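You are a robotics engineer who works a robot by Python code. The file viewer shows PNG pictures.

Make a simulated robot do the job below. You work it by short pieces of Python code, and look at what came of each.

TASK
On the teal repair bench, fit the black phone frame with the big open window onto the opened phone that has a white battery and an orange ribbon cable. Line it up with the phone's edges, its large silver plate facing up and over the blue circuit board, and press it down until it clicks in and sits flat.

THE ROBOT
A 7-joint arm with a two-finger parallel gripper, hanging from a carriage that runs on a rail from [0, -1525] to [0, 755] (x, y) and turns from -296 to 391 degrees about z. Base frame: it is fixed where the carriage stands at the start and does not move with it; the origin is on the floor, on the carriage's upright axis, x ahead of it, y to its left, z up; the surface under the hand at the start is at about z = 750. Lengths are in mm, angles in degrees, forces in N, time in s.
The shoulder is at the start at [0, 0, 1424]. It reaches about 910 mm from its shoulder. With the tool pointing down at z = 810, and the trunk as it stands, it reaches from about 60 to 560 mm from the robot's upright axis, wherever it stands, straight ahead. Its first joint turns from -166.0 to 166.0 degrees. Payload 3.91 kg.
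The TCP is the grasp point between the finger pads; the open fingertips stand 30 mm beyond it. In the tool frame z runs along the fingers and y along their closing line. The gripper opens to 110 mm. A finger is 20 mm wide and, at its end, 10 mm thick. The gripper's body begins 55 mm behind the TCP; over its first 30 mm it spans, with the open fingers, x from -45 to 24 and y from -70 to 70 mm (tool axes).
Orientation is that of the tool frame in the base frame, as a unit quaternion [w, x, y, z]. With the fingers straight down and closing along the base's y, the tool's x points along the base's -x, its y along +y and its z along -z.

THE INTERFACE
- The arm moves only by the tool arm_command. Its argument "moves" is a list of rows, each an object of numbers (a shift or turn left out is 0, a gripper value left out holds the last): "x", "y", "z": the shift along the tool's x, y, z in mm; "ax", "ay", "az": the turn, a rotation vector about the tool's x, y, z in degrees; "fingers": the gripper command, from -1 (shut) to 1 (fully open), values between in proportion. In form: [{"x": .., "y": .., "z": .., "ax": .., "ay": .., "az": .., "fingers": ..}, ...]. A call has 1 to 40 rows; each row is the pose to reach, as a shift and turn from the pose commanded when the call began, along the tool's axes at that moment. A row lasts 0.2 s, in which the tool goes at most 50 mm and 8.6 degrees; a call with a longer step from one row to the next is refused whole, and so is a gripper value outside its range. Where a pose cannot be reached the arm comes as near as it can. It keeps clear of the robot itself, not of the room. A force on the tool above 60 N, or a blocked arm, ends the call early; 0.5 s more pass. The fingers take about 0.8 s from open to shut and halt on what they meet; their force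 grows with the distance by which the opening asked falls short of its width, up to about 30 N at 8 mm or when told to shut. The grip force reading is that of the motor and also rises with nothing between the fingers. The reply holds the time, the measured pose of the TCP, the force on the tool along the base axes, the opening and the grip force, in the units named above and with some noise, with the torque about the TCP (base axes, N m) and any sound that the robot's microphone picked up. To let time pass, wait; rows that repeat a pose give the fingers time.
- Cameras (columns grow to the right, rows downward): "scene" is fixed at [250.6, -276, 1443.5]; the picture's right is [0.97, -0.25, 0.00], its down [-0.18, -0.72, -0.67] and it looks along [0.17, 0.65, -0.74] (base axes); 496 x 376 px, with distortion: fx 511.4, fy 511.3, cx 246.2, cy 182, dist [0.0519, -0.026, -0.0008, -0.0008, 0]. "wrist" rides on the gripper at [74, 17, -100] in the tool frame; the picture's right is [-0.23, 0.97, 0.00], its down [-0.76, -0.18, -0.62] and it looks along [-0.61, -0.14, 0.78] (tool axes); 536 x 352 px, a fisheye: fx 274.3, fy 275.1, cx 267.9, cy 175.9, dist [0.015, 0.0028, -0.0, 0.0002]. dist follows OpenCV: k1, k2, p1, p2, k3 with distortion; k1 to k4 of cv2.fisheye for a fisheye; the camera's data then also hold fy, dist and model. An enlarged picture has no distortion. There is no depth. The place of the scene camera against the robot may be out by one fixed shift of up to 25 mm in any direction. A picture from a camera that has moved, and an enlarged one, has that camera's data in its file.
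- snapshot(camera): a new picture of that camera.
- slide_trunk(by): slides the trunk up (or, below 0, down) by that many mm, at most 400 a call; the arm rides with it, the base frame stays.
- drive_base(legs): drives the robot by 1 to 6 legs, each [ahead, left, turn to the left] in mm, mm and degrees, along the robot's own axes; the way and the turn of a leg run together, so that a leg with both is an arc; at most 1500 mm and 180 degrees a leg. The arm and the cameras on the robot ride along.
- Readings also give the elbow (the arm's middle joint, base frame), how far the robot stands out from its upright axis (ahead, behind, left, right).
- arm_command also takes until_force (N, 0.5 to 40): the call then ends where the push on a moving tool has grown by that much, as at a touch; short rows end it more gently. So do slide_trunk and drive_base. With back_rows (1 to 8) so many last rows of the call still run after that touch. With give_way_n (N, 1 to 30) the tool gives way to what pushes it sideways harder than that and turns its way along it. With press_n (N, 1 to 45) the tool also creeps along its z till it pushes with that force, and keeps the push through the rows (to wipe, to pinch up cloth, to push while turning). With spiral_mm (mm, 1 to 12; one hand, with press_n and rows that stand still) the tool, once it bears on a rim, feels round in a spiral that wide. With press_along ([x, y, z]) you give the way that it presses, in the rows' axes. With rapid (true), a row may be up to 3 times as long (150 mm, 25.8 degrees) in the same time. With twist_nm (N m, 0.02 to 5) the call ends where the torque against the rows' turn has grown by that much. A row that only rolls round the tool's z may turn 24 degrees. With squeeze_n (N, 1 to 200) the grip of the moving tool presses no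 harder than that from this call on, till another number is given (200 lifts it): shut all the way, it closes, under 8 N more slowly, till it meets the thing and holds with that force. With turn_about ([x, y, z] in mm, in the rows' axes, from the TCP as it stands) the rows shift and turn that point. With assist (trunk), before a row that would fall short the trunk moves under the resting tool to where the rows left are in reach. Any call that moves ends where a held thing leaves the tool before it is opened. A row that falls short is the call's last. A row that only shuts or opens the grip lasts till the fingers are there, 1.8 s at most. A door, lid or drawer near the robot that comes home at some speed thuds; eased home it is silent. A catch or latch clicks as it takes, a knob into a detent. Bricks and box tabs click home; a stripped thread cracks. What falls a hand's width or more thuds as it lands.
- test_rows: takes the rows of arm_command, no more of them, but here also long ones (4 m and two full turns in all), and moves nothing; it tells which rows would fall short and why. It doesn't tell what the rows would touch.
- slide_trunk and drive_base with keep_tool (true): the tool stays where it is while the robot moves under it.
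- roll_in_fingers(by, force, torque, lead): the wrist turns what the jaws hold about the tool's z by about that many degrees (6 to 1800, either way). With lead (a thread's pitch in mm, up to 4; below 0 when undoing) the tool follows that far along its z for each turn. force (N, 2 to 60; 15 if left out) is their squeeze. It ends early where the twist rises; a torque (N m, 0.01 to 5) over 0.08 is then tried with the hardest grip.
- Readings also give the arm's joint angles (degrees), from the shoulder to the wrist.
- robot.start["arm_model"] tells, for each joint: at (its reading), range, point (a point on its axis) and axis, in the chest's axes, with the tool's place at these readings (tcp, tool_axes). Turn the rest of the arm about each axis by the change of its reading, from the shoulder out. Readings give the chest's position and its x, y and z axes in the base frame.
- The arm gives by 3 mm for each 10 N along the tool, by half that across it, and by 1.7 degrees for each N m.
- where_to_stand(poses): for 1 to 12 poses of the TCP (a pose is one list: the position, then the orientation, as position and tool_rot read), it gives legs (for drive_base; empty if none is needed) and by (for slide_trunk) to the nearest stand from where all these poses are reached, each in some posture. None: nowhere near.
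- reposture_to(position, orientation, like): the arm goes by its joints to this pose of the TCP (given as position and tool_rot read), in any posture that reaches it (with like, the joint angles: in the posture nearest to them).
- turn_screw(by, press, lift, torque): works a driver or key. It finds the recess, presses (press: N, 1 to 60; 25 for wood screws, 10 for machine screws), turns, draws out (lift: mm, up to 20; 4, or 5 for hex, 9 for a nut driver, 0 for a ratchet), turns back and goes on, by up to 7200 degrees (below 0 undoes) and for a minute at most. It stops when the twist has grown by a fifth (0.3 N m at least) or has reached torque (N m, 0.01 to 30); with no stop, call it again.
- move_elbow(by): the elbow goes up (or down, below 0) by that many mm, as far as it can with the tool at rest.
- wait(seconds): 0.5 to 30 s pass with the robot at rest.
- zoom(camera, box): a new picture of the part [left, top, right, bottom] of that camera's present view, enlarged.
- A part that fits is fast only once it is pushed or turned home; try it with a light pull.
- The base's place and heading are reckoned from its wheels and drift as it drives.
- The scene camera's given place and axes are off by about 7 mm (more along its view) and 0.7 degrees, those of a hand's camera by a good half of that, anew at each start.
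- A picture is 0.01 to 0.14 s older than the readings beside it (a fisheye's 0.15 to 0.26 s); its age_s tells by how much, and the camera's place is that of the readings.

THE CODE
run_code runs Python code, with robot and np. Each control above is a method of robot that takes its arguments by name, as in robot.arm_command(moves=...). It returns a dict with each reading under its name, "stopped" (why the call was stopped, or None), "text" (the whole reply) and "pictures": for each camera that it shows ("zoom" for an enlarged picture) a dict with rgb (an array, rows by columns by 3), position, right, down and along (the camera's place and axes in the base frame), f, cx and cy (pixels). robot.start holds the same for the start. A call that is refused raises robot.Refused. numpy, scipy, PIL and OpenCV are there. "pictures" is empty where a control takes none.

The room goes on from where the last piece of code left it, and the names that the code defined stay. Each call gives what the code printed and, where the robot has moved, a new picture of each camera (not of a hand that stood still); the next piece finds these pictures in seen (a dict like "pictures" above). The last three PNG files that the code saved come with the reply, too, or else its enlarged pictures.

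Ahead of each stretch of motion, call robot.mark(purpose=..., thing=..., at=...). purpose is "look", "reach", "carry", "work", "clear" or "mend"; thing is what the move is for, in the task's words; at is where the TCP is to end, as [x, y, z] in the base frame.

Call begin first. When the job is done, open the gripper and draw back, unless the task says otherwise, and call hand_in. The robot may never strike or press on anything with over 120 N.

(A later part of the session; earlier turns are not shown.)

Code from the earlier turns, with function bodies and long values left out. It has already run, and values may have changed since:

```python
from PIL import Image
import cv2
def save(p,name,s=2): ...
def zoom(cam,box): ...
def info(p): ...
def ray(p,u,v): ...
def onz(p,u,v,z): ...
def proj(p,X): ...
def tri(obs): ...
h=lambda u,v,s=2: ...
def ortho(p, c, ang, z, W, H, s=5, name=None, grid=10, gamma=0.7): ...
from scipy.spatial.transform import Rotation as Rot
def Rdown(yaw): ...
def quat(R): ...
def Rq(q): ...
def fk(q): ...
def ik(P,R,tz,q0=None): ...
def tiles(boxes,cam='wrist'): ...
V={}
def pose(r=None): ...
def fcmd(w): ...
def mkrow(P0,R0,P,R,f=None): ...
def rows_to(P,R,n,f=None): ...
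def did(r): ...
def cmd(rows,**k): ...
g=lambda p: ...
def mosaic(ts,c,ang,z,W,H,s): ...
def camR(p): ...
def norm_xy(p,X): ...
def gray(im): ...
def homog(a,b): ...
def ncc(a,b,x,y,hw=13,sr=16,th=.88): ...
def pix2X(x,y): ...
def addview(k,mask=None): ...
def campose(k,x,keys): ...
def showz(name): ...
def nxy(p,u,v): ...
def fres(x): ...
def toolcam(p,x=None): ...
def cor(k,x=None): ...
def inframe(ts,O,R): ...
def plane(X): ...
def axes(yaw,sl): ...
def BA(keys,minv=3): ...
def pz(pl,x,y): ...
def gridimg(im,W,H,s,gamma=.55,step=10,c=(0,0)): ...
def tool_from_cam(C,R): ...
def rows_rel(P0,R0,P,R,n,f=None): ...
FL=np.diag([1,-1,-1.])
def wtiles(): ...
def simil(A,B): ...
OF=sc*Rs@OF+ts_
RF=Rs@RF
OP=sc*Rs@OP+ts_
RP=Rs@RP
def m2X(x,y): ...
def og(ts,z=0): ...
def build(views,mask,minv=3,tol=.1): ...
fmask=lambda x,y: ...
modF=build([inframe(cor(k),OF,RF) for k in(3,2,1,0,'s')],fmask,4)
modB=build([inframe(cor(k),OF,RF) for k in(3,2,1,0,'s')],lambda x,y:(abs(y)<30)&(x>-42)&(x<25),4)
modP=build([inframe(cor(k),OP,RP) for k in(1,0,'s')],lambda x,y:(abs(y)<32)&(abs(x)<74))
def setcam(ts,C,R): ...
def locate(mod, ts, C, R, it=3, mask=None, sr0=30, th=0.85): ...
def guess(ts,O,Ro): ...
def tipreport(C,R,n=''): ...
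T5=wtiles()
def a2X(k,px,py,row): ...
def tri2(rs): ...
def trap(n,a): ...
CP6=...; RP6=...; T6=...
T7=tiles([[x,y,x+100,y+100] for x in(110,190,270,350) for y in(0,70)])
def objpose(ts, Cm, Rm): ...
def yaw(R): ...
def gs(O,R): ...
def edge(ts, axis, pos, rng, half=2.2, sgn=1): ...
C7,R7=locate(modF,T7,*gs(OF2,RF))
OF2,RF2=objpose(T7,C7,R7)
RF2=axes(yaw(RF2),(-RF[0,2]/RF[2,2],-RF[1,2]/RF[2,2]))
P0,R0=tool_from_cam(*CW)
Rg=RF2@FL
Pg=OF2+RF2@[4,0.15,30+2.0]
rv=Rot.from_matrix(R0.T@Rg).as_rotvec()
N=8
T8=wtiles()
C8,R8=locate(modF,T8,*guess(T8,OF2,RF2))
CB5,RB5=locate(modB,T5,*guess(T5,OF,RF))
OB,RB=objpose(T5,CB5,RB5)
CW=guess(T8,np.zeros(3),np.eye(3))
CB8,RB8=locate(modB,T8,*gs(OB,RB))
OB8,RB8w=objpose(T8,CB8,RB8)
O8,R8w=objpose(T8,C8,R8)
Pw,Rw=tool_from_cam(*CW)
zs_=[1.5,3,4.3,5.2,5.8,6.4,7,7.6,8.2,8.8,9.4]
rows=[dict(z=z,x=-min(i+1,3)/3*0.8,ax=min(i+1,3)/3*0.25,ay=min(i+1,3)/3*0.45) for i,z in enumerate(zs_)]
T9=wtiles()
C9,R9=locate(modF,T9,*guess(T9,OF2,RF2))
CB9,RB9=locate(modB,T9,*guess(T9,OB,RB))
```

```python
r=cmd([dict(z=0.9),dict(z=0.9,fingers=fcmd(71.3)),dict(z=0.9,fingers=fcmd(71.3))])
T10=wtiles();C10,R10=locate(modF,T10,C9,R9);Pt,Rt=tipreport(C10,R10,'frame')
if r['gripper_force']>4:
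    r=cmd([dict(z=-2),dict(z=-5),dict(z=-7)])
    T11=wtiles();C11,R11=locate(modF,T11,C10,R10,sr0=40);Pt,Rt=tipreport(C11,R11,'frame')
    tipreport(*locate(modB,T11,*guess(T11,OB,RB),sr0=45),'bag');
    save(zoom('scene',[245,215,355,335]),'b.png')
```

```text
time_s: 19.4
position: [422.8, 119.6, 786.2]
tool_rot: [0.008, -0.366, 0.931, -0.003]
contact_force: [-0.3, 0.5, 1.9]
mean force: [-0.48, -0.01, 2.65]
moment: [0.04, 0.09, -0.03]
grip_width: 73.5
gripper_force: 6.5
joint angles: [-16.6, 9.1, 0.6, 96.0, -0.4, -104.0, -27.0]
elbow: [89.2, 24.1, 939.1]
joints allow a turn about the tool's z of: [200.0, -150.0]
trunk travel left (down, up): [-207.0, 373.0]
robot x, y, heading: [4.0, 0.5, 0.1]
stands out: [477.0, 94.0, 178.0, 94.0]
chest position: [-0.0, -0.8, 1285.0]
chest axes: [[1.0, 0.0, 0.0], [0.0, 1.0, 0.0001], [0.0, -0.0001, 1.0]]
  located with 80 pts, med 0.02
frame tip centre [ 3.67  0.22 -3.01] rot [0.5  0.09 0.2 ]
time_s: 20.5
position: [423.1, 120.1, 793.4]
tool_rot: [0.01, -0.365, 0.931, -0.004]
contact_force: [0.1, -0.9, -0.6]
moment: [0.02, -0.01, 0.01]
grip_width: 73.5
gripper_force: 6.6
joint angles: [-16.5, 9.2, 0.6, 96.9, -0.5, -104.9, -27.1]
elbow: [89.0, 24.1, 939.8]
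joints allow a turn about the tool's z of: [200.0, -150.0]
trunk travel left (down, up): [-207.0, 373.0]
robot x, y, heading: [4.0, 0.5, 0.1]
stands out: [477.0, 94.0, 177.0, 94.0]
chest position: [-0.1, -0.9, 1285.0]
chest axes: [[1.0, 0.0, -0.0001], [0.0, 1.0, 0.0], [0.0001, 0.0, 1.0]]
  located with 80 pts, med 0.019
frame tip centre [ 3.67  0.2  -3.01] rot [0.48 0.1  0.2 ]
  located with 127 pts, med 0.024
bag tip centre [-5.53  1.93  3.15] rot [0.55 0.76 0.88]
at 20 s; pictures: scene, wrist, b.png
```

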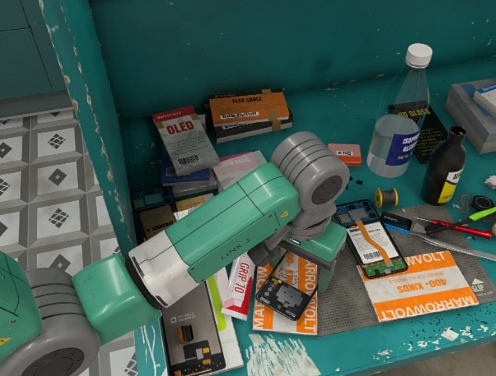

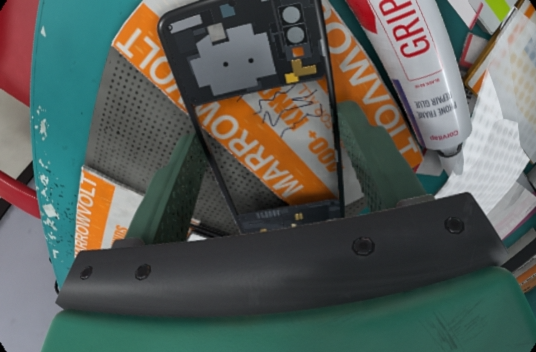

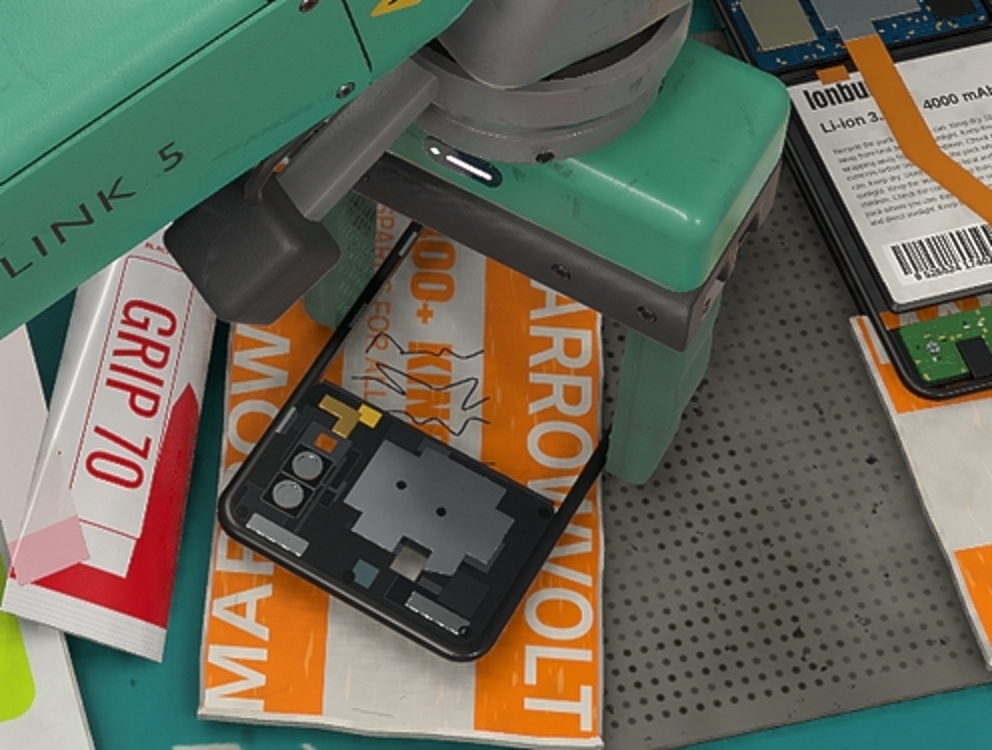

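```python
PtF,RtF=tool_from_cam(C11,R11)
P0,R0=tool_from_cam(*guess(T11,np.zeros(3),np.eye(3)));P0=(P0+pose()[0])/2
P1=OP+RP@(PtF+[-4,3,13]);R1=RP@RtF;print(P0,P1)
N=30
sr=np.r_[np.zeros(3),trap(27,6)];sxy=.5-.5*np.cos(np.pi*np.clip(np.arange(1,N+1)/25,0,1));sy=.5-.5*np.cos(np.pi*np.clip((np.arange(1,N+1)-6)/24,0,1))
up=.5-.5*np.cos(np.pi*np.clip(np.arange(1,N+1)/6,0,1))
rv=Rot.from_matrix(R0.T@R1).as_rotvec();rows=[]
obst={'tin':[(430,220),(498,220),(498,290),(430,290)],'tube':[(333,70),(385,205),(340,230),(290,85)],'spool':[(604,203),(650,203),(650,245),(604,245)],'tools':[(618,110),(700,110),(700,185),(618,185)]}
out=np.array([[x,y,0] for x in np.linspace(-75,75,31) for y in(-37,37)]+[[x,y,0] for x in(-78,78) for y in np.linspace(-33,33,12)])
dmin={k:1e9 for k in obst}
for i in range(N):
    P=np.array([P0[0]+sxy[i]*(P1-P0)[0],P0[1]+sy[i]*(P1-P0)[1],P0[2]+up[i]*(P1-P0)[2]]);R=R0@Rot.from_rotvec(rv*sr[i]).as_matrix()
    rows.append(mkrow(P0,R0,P,R));Xw=P+(out-PtF)@RtF@R.T
    for k,pg in obst.items():dmin[k]=min(dmin[k],min(-cv2.pointPolygonTest(np.float32(pg),(float(x),float(y)),True) for x,y,_ in Xw))
print(dmin);t=robot.test_rows(moves=rows);print(t['text'])
if 'every row' in t['text'] and min(dmin.values())>8:
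    robot.mark(purpose='carry',thing='black phone frame',at=[float(v) for v in (OP+RP@(PtF+[0,0,2])).round(1)])
    r=cmd(rows)
    T12=wtiles();V[12]=dict(r=r,t=T12)
    if not r['stopped']:
        C12,R12=locate(modF,T12,C11,R11);tipreport(C12,R12,'frame')
        CP12,RP12=guess(T12,OP,RP);tipreport(CP12,RP12,'phone guess')
        CP12,RP12=locate(modP,T12,CP12,RP12,sr0=30,th=.8);tipreport(CP12,RP12,'phone')
        gridimg(mosaic(setcam(T12,CP12,RP12),(0,0),0,0,180,110,8)[0],180,110,8).save('a.png')
    save(zoom('scene',[315,185,425,295]),'b.png')
```

```text
[423.18609596 119.41259041 794.24644535] [555.8691961  163.23375469 800.11044133]
{'tin': 4.687560378942445, 'tube': 2.3020851009428673, 'spool': 11.14154052734375, 'tools': -5.788612365722656}
every row is in reach
at 20 s; pictures: scene, wrist
```

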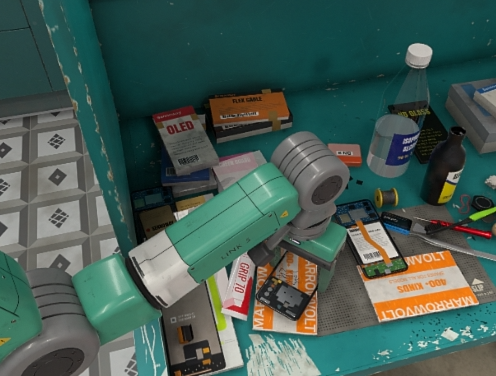

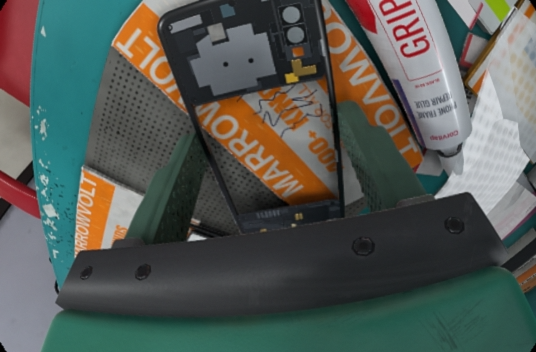

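```python
def plan(r0,r1,xe,y0,N=30):
    ii=np.arange(1,N+1);sr=np.r_[np.zeros(r0),trap(r1-r0,5),np.ones(N-r1)];sx=np.r_[trap(xe,5),np.ones(N-xe)];sy=.5-.5*np.cos(np.pi*np.clip((ii-y0)/(N-y0),0,1));up=.5-.5*np.cos(np.pi*np.clip(ii/6,0,1))
    rows=[];dm={k:1e9 for k in obst}
    for i in range(N):
        P=P0+np.array([sx[i],sy[i],up[i]])*(P1-P0);R=R0@Rot.from_rotvec(rv*sr[i]).as_matrix()
        rows.append(mkrow(P0,R0,P,R));Xw=P+(out-PtF)@RtF@R.T
        if i<2:continue
        for k,pg in obst.items():dm[k]=min(dm[k],min(-cv2.pointPolygonTest(np.float32(pg),(float(x),float(y)),True) for x,y,_ in Xw))
    return rows,dm
best=max(((min(plan(*c)[1].values()),c) for c in[(r0,r1,xe,y0) for r0 in(2,4) for r1 in(28,30) for xe in(27,30) for y0 in(10,14,17)]));print(best)
rows,dmin=plan(*best[1]);print(dmin);t=robot.test_rows(moves=rows);print(t['text'])
if 'every row' in t['text'] and min(dmin.values())>7:
    robot.mark(purpose='carry',thing='black phone frame',at=[float(v) for v in (OP+RP@(PtF+[0,0,2])).round(1)])
    r=cmd(rows)
    T12=wtiles();V[12]=dict(r=r,t=T12)
    if not r['stopped']:
        C12,R12=locate(modF,T12,C11,R11);tipreport(C12,R12,'frame')
        CP12,RP12=guess(T12,OP,RP);tipreport(CP12,RP12,'phone guess')
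        CP12,RP12=locate(modP,T12,CP12,RP12,sr0=30,th=.8);tipreport(CP12,RP12,'phone')
        gridimg(mosaic(setcam(T12,CP12,RP12),(0,0),0,0,180,110,8)[0],180,110,8).save('a.png')
    save(zoom('scene',[315,185,425,295]),'b.png')
```

```text
(6.125741685341246, (4, 30, 27, 17))
{'tin': 9.581217294747772, 'tube': 6.125741685341246, 'spool': 11.14154052734375, 'tools': 11.105942555946632}
every row is in reach
at 20 s; pictures: scene, wrist
```

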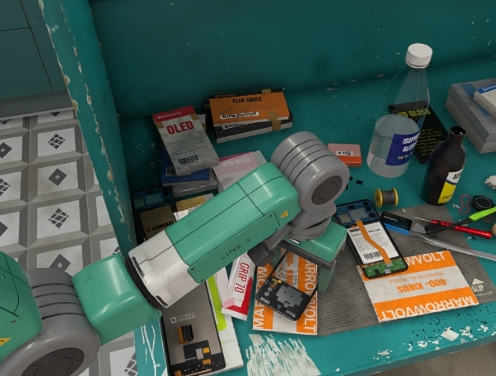

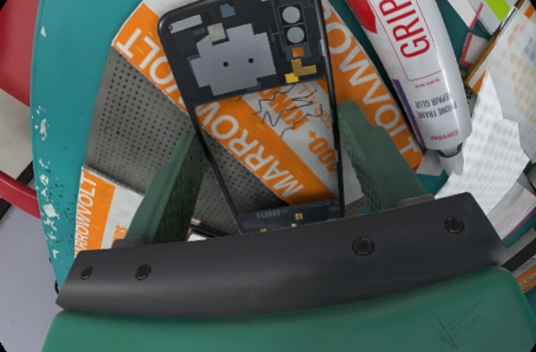

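```python
robot.mark(purpose='carry',thing='black phone frame',at=[float(v) for v in (OP+RP@(PtF+[0,0,2])).round(1)])
r=cmd(rows)
T12=wtiles();V[12]=dict(r=r,t=T12)
if not r['stopped']:
    C12,R12=locate(modF,T12,C11,R11);tipreport(C12,R12,'frame')
    CP12,RP12=guess(T12,OP,RP);tipreport(CP12,RP12,'phone guess')
    CP12,RP12=locate(modP,T12,CP12,RP12,sr0=30,th=.8);tipreport(CP12,RP12,'phone')
    gridimg(mosaic(setcam(T12,CP12,RP12),(0,0),0,0,180,110,8)[0],180,110,8).save('a.png')
save(zoom('scene',[315,185,425,295]),'b.png')
```

```text
time_s: 26.8
position: [555.4, 165.1, 799.3]
tool_rot: [0.007, 0.703, 0.711, -0.012]
contact_force: [-0.3, 0.3, -0.5]
moment: [0.01, 0.01, 0.04]
grip_width: 73.5
gripper_force: 6.6
joint angles: [-27.9, 36.4, 20.6, 59.1, -13.5, -94.3, 99.5]
elbow: [217.7, 101.6, 1018.3]
joints allow a turn about the tool's z of: [80.0, -290.0]
trunk travel left (down, up): [-207.0, 373.0]
robot x, y, heading: [4.0, 0.5, 0.1]
stands out: [612.0, 99.0, 268.0, 96.0]
chest position: [-0.0, -0.9, 1285.0]
chest axes: [[1.0, 0.0, 0.0], [0.0, 1.0, 0.0], [0.0, 0.0, 1.0]]
  located with 70 pts, med 0.036
frame tip centre [ 3.7   0.2  -3.02] rot [0.62 0.11 0.19]
phone guess tip centre [-0.2   3.85  9.52] rot [0.26 0.39 0.64]
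  located with 165 pts, med 0.034
phone tip centre [-0.15  3.28  9.59] rot [0.37 0.31 0.65]
at 27 s; pictures: scene, wrist, a.png, b.png
```

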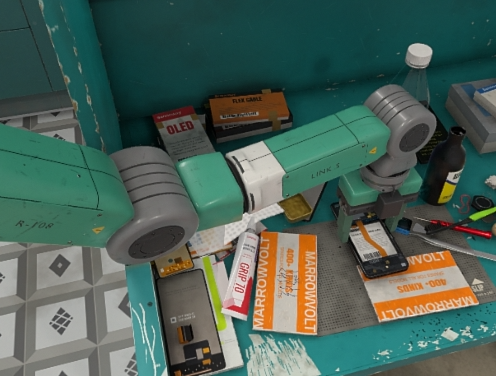

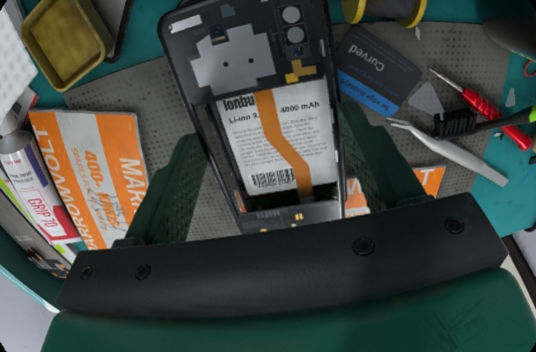

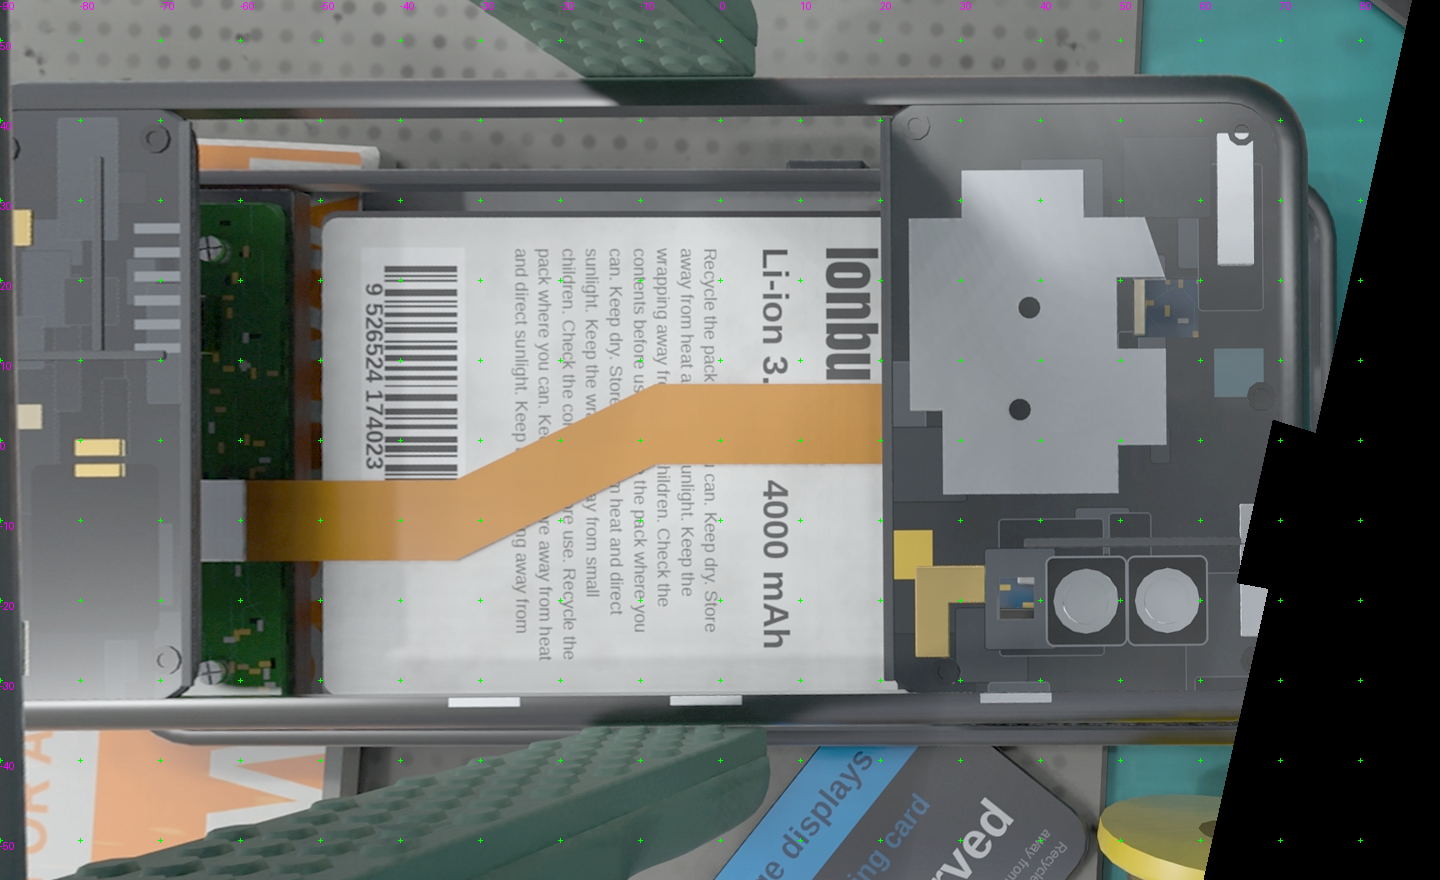

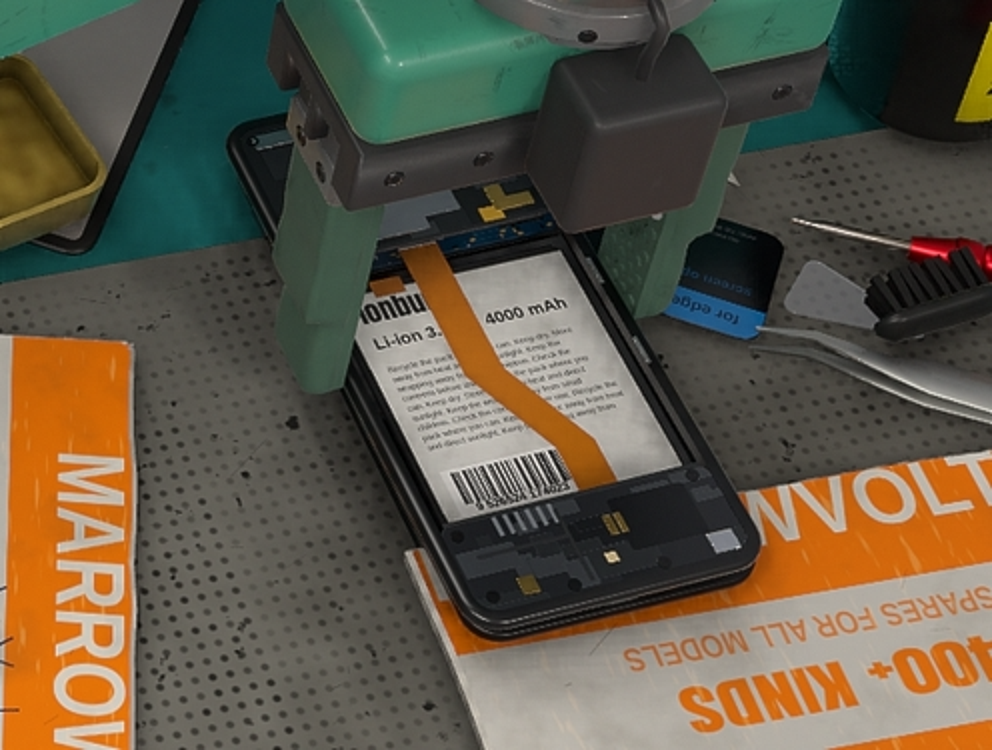

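```python
PV={k:inframe(cor(k),OP,RP) for k in(0,1,'s')};PV[12]=setcam(T12,CP12,RP12);PV[6]=setcam(T6,CP6,RP6)
def strip(c,W,H,s=20,ks=(12,0,1,'s')):
    return [np.array(gridimg(mosaic(PV[k],c,0,-2.5,W,H,s)[0],W,H,s,.45,2,c)) for k in ks]
Image.fromarray(np.vstack([np.hstack(strip((72,26),22,22)),np.hstack(strip((-70,-32),22,22)),np.hstack(strip((-70,28),22,22))])).save('a.png')
Image.fromarray(np.vstack([np.hstack(strip((10,34),22,14)),np.hstack(strip((-40,34),22,14)),np.hstack(strip((-50,-37),22,14)),np.hstack(strip((55,-37),22,14))])).save('b.png')
for k,ts in PV.items():
    C=ts[0]['position'];o=[]
    for ax,pos,rng in((1,34,(-40,-25)),(1,34,(-5,7)),(1,-38.3,(-64,-54)),(1,-38.3,(10,17)),(1,-38.3,(50,58)),(0,77,(17,24)),(0,-77,(-22,-8))):
        e=edge(ts,ax,pos,rng,half=1.6)
        if e is None:o.append(None);continue
        co,pr=e;d=np.gradient(pr,co)*np.sign(pos);i=d.argmax();w=np.clip(d-.4*d[i],0,None)*(abs(co-co[i])<.7)
        o.append((round(float((C[ax]-pos)/C[2]*np.sign(pos)),2),round(float((w*co).sum()/max(w.sum(),1e-9)),2)))
    print(k,o)
```

```text
0 [(0.74, 34.6), (0.74, 34.59), (-0.96, -36.83), (-0.96, -36.9), (-0.96, -36.87), (-0.08, 76.96), (-0.41, -75.83)]
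1 [(0.57, 34.14), (0.57, 34.07), (-0.8, -37.01), (-0.8, -37.04), (-0.8, -36.95), (-0.53, 76.11), (0.03, -76.77)]
s [(0.42, 33.72), (0.42, 33.75), (-0.53, -37.52), (-0.53, -37.47), (-0.53, -37.28), (-0.78, 75.75), (0.55, -78.49)]
12 [(-0.35, 33.65), (-0.35, 33.7), (-0.18, -38.24), (-0.18, -38.07), (-0.18, -38.07), None, (-1.09, -77.89)]
6 [(0.88, 34.98), (0.88, 34.83), (-1.32, -36.84), None, (-1.32, -39.27), (-0.73, 76.37), (-0.2, -76.77)]
at 27 s; pictures: a.png, b.png
```

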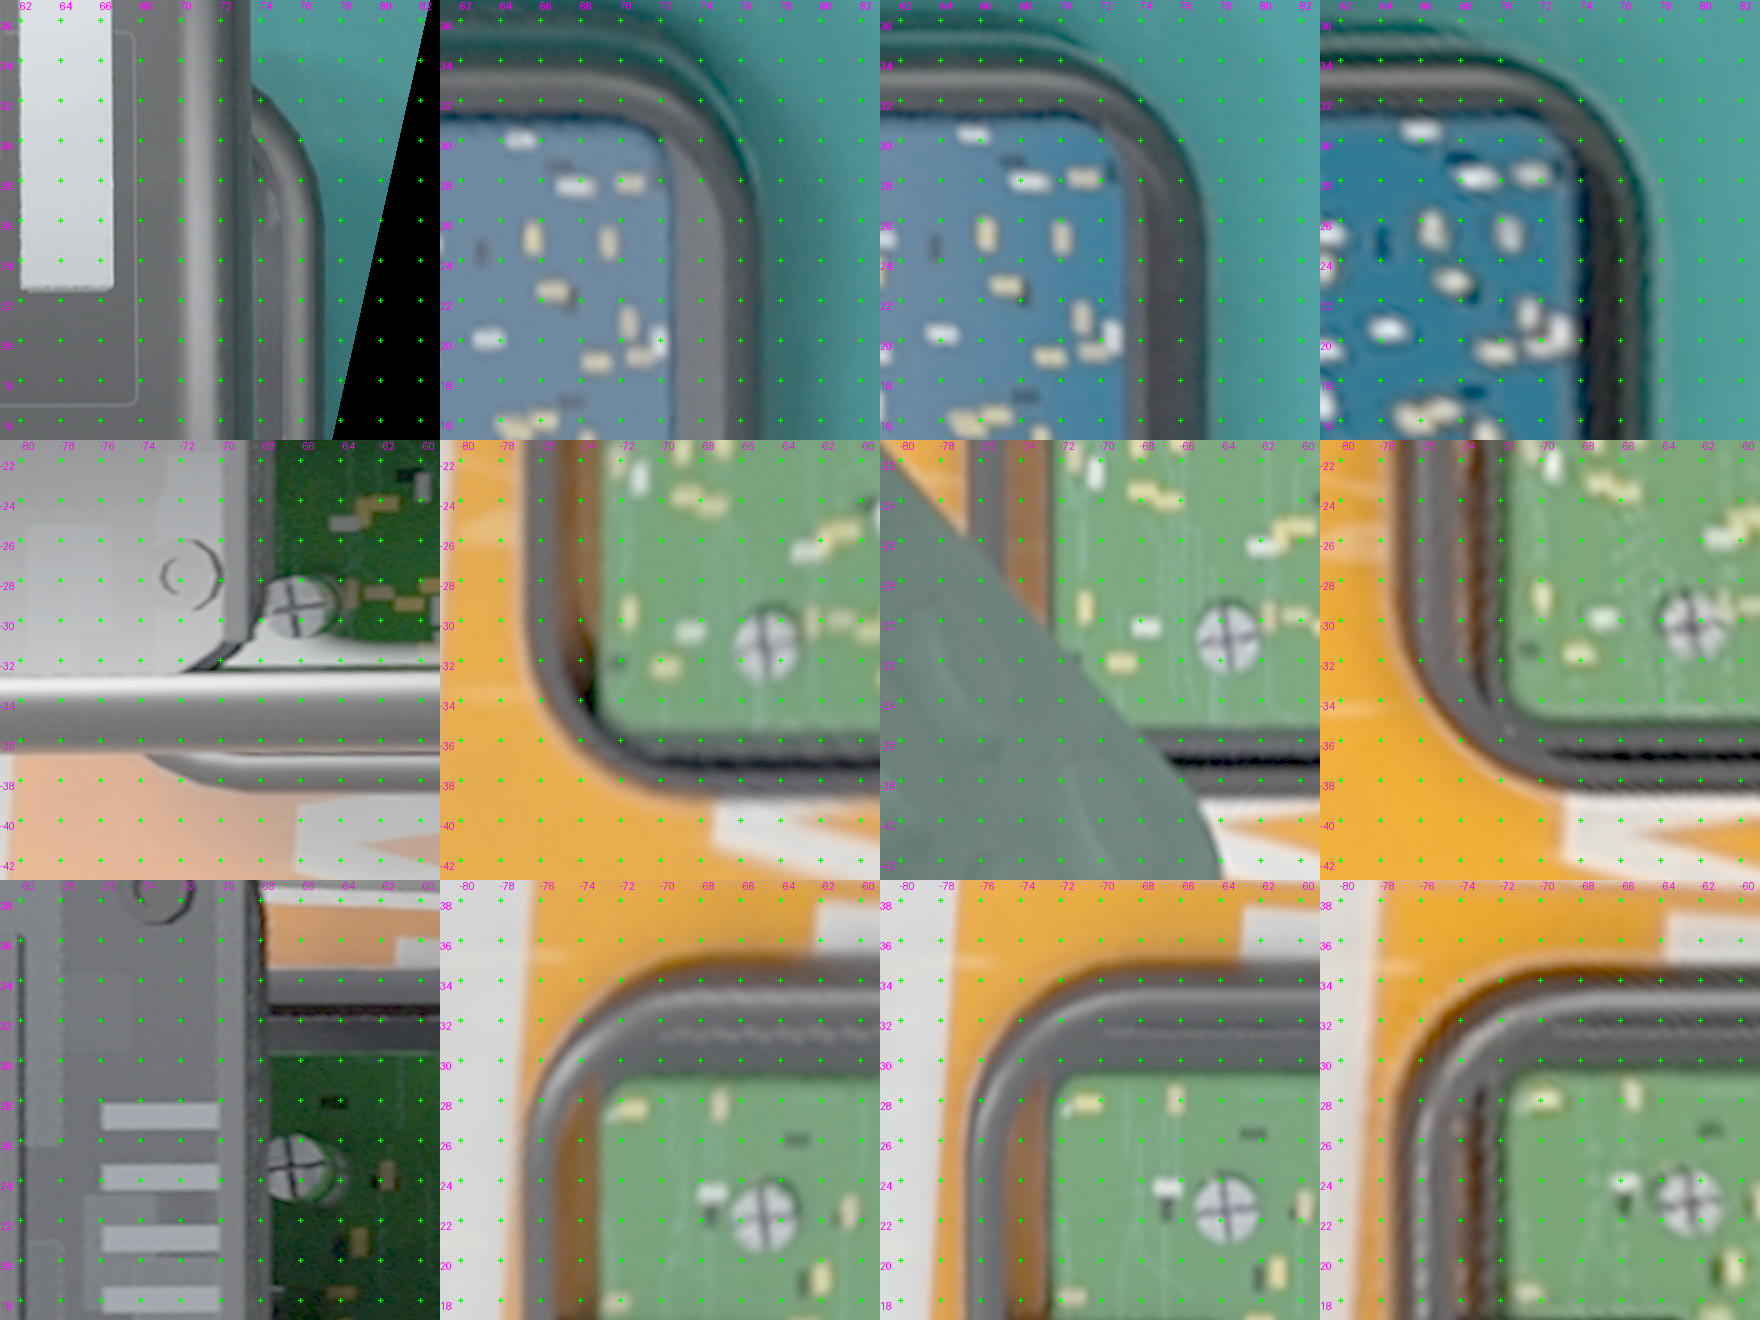

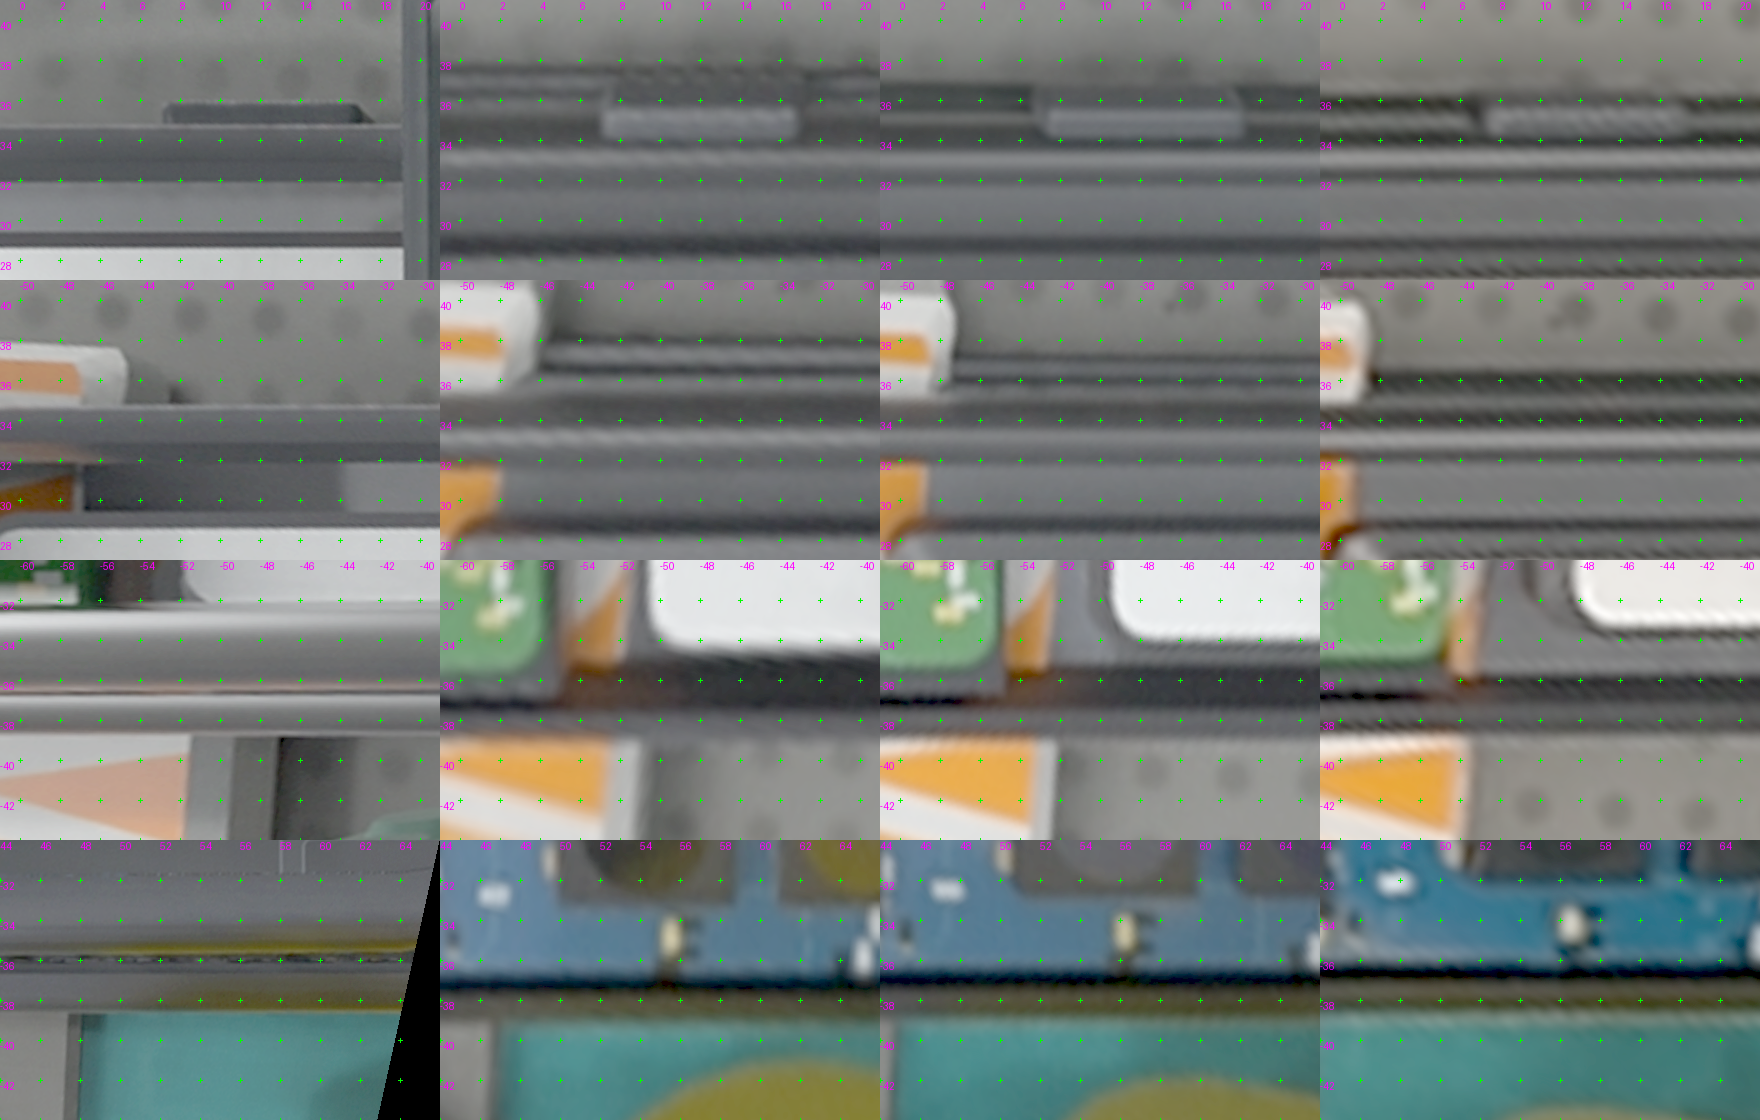

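```python
def edgepos(ts,ax,pos,rng,half=1.6):
    co,pr=edge(ts,ax,pos,rng,half=half);d=np.gradient(pr,co)*np.sign(pos);i=d.argmax();w=np.clip(d-.4*d[i],0,None)*(abs(co-co[i])<.7);return float((w*co).sum()/max(w.sum(),1e-9))
ts=inframe(cor(3),OF,RF);ee=[edgepos(ts,1,p_,g_) for p_ in(36.6,-36.6) for g_ in((-62,-48),(35,49))];print(ee)
yF=np.degrees(((ee[1]-ee[0])+(ee[3]-ee[2]))/2/97);print('frame yaw in model',yF)
Rz=lambda a:Rot.from_euler('z',a,degrees=True).as_matrix()
Rseat=Rz(0.09-yF);Oseat=np.array([0.12,-1.93,0])-Rseat@[-0.2,0.15,0]
def relF(Cf,Rf,Cp,Rp):
    R=Rp@Rf.T;O=Cp-R@Cf
    print('  frame vs seat: shift',(O-Oseat).round(2),'rot',Rot.from_matrix(R@Rseat.T).as_rotvec(degrees=True).round(2));return O,R
relF(C12,R12,CP12,RP12)
Pc,Rc=tool_from_cam(CP12,RP12);Pg=Oseat+Rseat@PtF+[0,0,4.8];Rg=Rseat@RtF
rv=Rot.from_matrix(Rc.T@Rg).as_rotvec();rows=[]
for sxy,sz in((.25,.1),(.65,.35),(.92,.65),(1,.9),(1,1)):
    P=Pc+np.array([sxy,sxy,sz])*(Pg-Pc);rows.append(mkrow(Pc,Rc,P,Rc@Rot.from_rotvec(rv*sxy).as_matrix()))
r=cmd(rows)
def look(Cf=None,Rf=None,name='a.png'):
    T=wtiles();Cp,Rp=locate(modP,T,*guess(T,OP,RP),sr0=30,th=.8,mask=lambda x,y:-49<x<24);tipreport(Cp,Rp,'phone')
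    if Cf is None:Cf,Rf=Rseat.T@(Cp-Oseat-[0,0,1.5]),Rseat.T@Rp
    Cf,Rf=locate(modF,T,Cf,Rf,th=.8);tipreport(Cf,Rf,'frame');relF(Cf,Rf,Cp,Rp)
    gridimg(mosaic(setcam(T,Cp,Rp),(0,0),0,0,180,110,8)[0],180,110,8).save(name)
    return dict(T=T,Cp=Cp,Rp=Rp,Cf=Cf,Rf=Rf)
L13=look(C12,R12)
```

```text
[36.63951786287809, 36.620145202691425, -36.508494451255935, -36.72646758140455]
frame yaw in model -0.07009748490416612
  frame vs seat: shift [-4.17  5.14 12.62] rot [-0.26  0.2   0.3 ]
time_s: 27.9
position: [560.2, 167.9, 792.2]
tool_rot: [0.007, 0.706, 0.708, -0.012]
contact_force: [-0.8, -0.6, 0.8]
moment: [0.0, 0.02, -0.03]
grip_width: 73.5
gripper_force: 6.6
joint angles: [-27.5, 37.8, 20.5, 55.5, -13.9, -92.2, 100.5]
elbow: [223.8, 102.3, 1025.5]
joints allow a turn about the tool's z of: [80.0, -290.0]
trunk travel left (down, up): [-207.0, 373.0]
robot x, y, heading: [4.0, 0.5, 0.1]
stands out: [617.0, 99.0, 272.0, 96.0]
chest position: [-0.0, -0.9, 1285.0]
chest axes: [[1.0, 0.0, 0.0], [0.0, 1.0, 0.0], [0.0, 0.0, 1.0]]
  located with 145 pts, med 0.029
phone tip centre [ 5.   -1.78  3.31] rot [0.49 0.49 0.2 ]
  located with 71 pts, med 0.039
frame tip centre [ 3.7   0.2  -3.01] rot [0.67 0.11 0.19]
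  frame vs seat: shift [1.   0.11 6.34] rot [-0.18  0.39 -0.15]
at 28 s; pictures: scene, wrist, a.png
```

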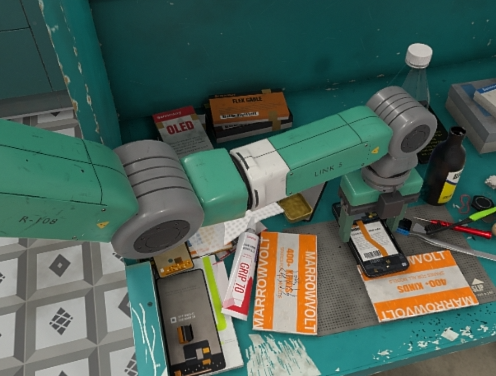

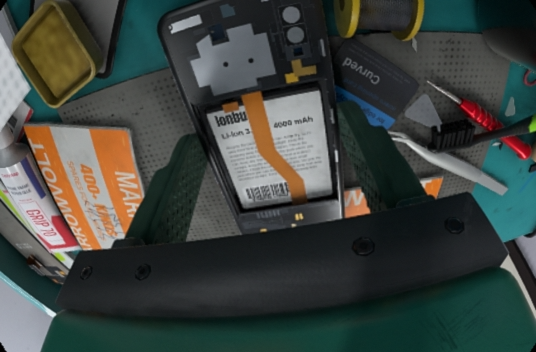

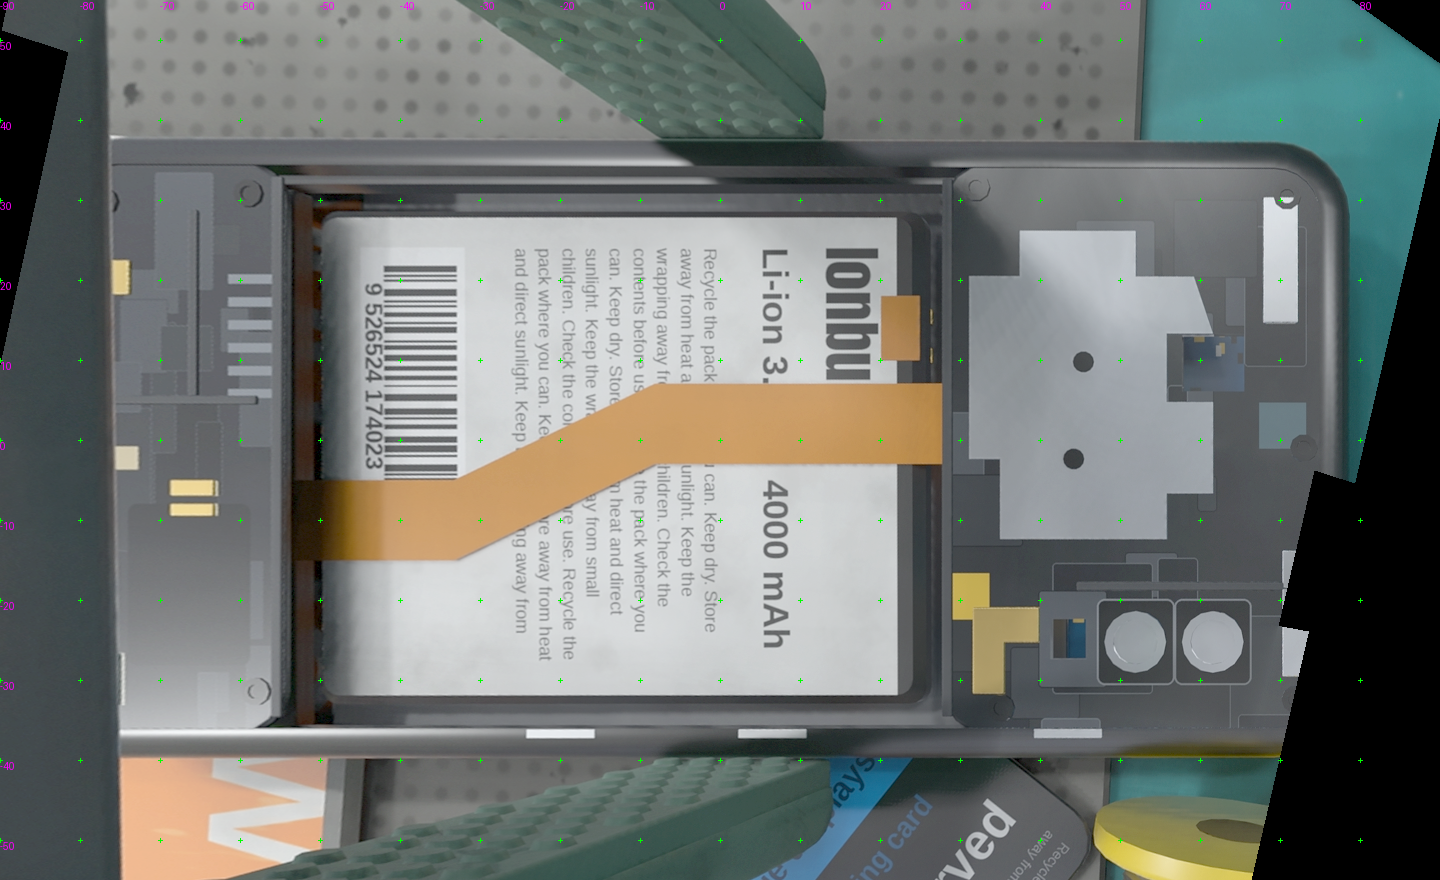

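```python
def corr(L,z,fr):
    Pc,Rc=tool_from_cam(L['Cp'],L['Rp']);Pg=Oseat+Rseat@PtF+[0,0,z];Rg=Rseat@RtF
    rv=Rot.from_matrix(Rc.T@Rg).as_rotvec()
    return [mkrow(Pc,Rc,Pc+np.array([a,a,b])*(Pg-Pc),Rc@Rot.from_rotvec(rv*a).as_matrix()) for a,b in fr]
rows=corr(L13,3.2,((.5,.3),(1,.65),(1,1)));print(rows[-1])
r=cmd(rows,until_force=3)
L14=look(C12,R12)
```

```text
{'x': -1.1958417498951128, 'y': 0.11136608834203376, 'z': 3.1294703257233483, 'ax': -0.010589397666200248, 'ay': 0.39682520195629495, 'az': -0.16311154521060578}
time_s: 29.1
position: [559.1, 167.7, 790.0]
tool_rot: [0.005, 0.705, 0.709, -0.01]
contact_force: [-0.1, -0.6, -0.5]
moment: [-0.05, 0.04, 0.01]
grip_width: 73.5
gripper_force: 6.6
joint angles: [-27.4, 37.6, 20.7, 55.6, -13.5, -92.0, 100.3]
elbow: [225.1, 101.5, 1024.5]
joints allow a turn about the tool's z of: [80.0, -290.0]
trunk travel left (down, up): [-207.0, 373.0]
robot x, y, heading: [4.0, 0.5, 0.1]
stands out: [617.0, 99.0, 271.0, 96.0]
chest position: [-0.0, -1.0, 1285.0]
chest axes: [[1.0, 0.0, 0.0], [0.0, 1.0, 0.0], [0.0, 0.0, 1.0]]
heard: snap
stopped in row 3: the force on the tool changed by as much as was asked; the commanded pose now lies on the row's line, as far along as the tool got
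  located with 149 pts, med 0.031
phone tip centre [ 4.17 -2.01 -1.15] rot [ 0.68 -1.13  0.13]
  located with 66 pts, med 0.035
frame tip centre [ 3.74  0.2  -3.2 ] rot [ 0.68 -1.27  0.17]
  frame vs seat: shift [ 0.12 -0.14  2.05] rot [-0.    0.14 -0.2 ]
at 29 s; pictures: scene, wrist, a.png
```

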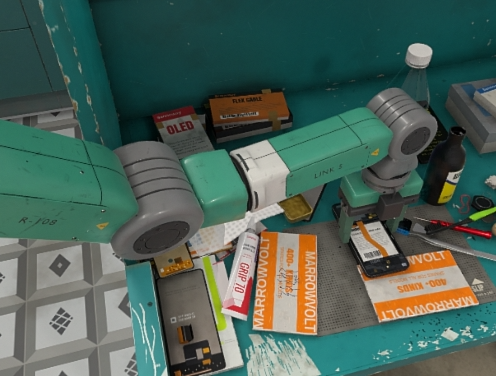

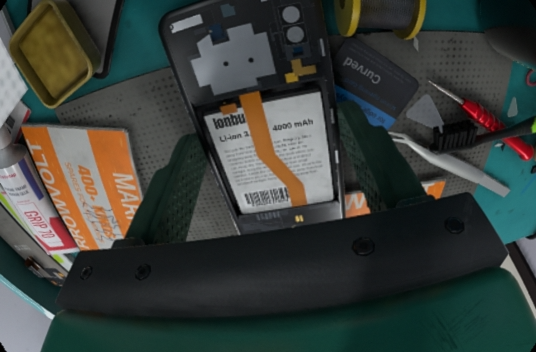

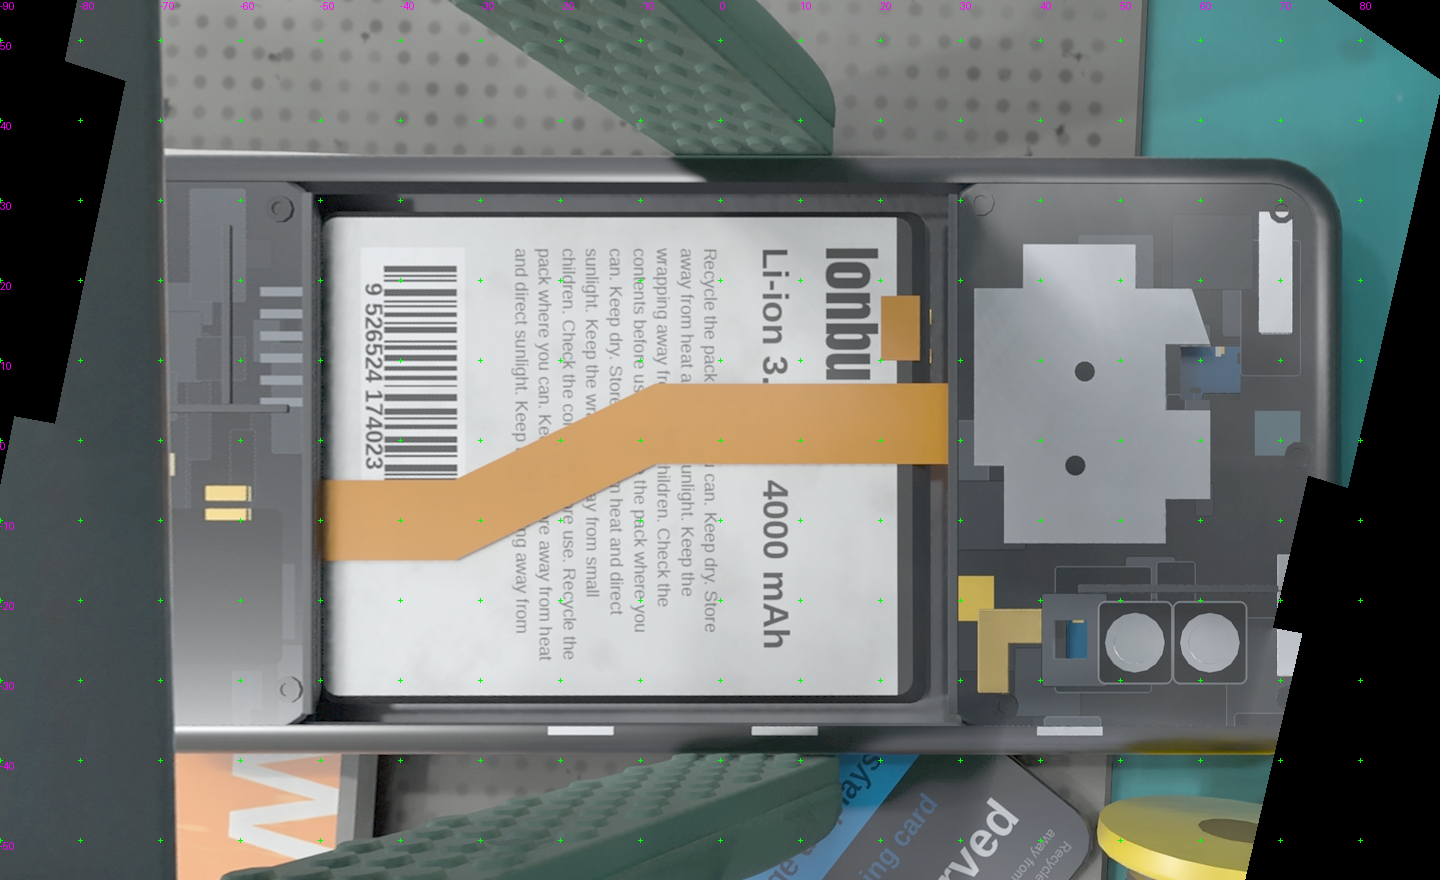

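```python
CW=guess(L14['T'],np.zeros(3),np.eye(3));OPn,RPn=objpose(None,L14['Cp'],L14['Rp']);print(OP,RP[:,2],yaw(RP));print(OPn,RPn[:,2],yaw(RPn))
def bright(p,name,gm=.55):
    Image.fromarray((255*(np.asarray(p['rgb'])/255.)**gm).astype(np.uint8)).resize((p['rgb'].shape[1]*3,p['rgb'].shape[0]*3),Image.BICUBIC).save(name)
s14=zoom('scene',[350,240,420,290]);bright(s14,'a.png');s14b=zoom('scene',[322,192,392,252]);bright(s14b,'b.png')
```

```text
[558.77931648 162.66078302 760.12622759] [0.00095209 0.02130526 0.99977256] 89.94606605789515
[557.43373161 161.46081613 763.17228151] [-0.00934689  0.04108761  0.99911183] 89.95430505727028
at 29 s; pictures: a.png, b.png
```

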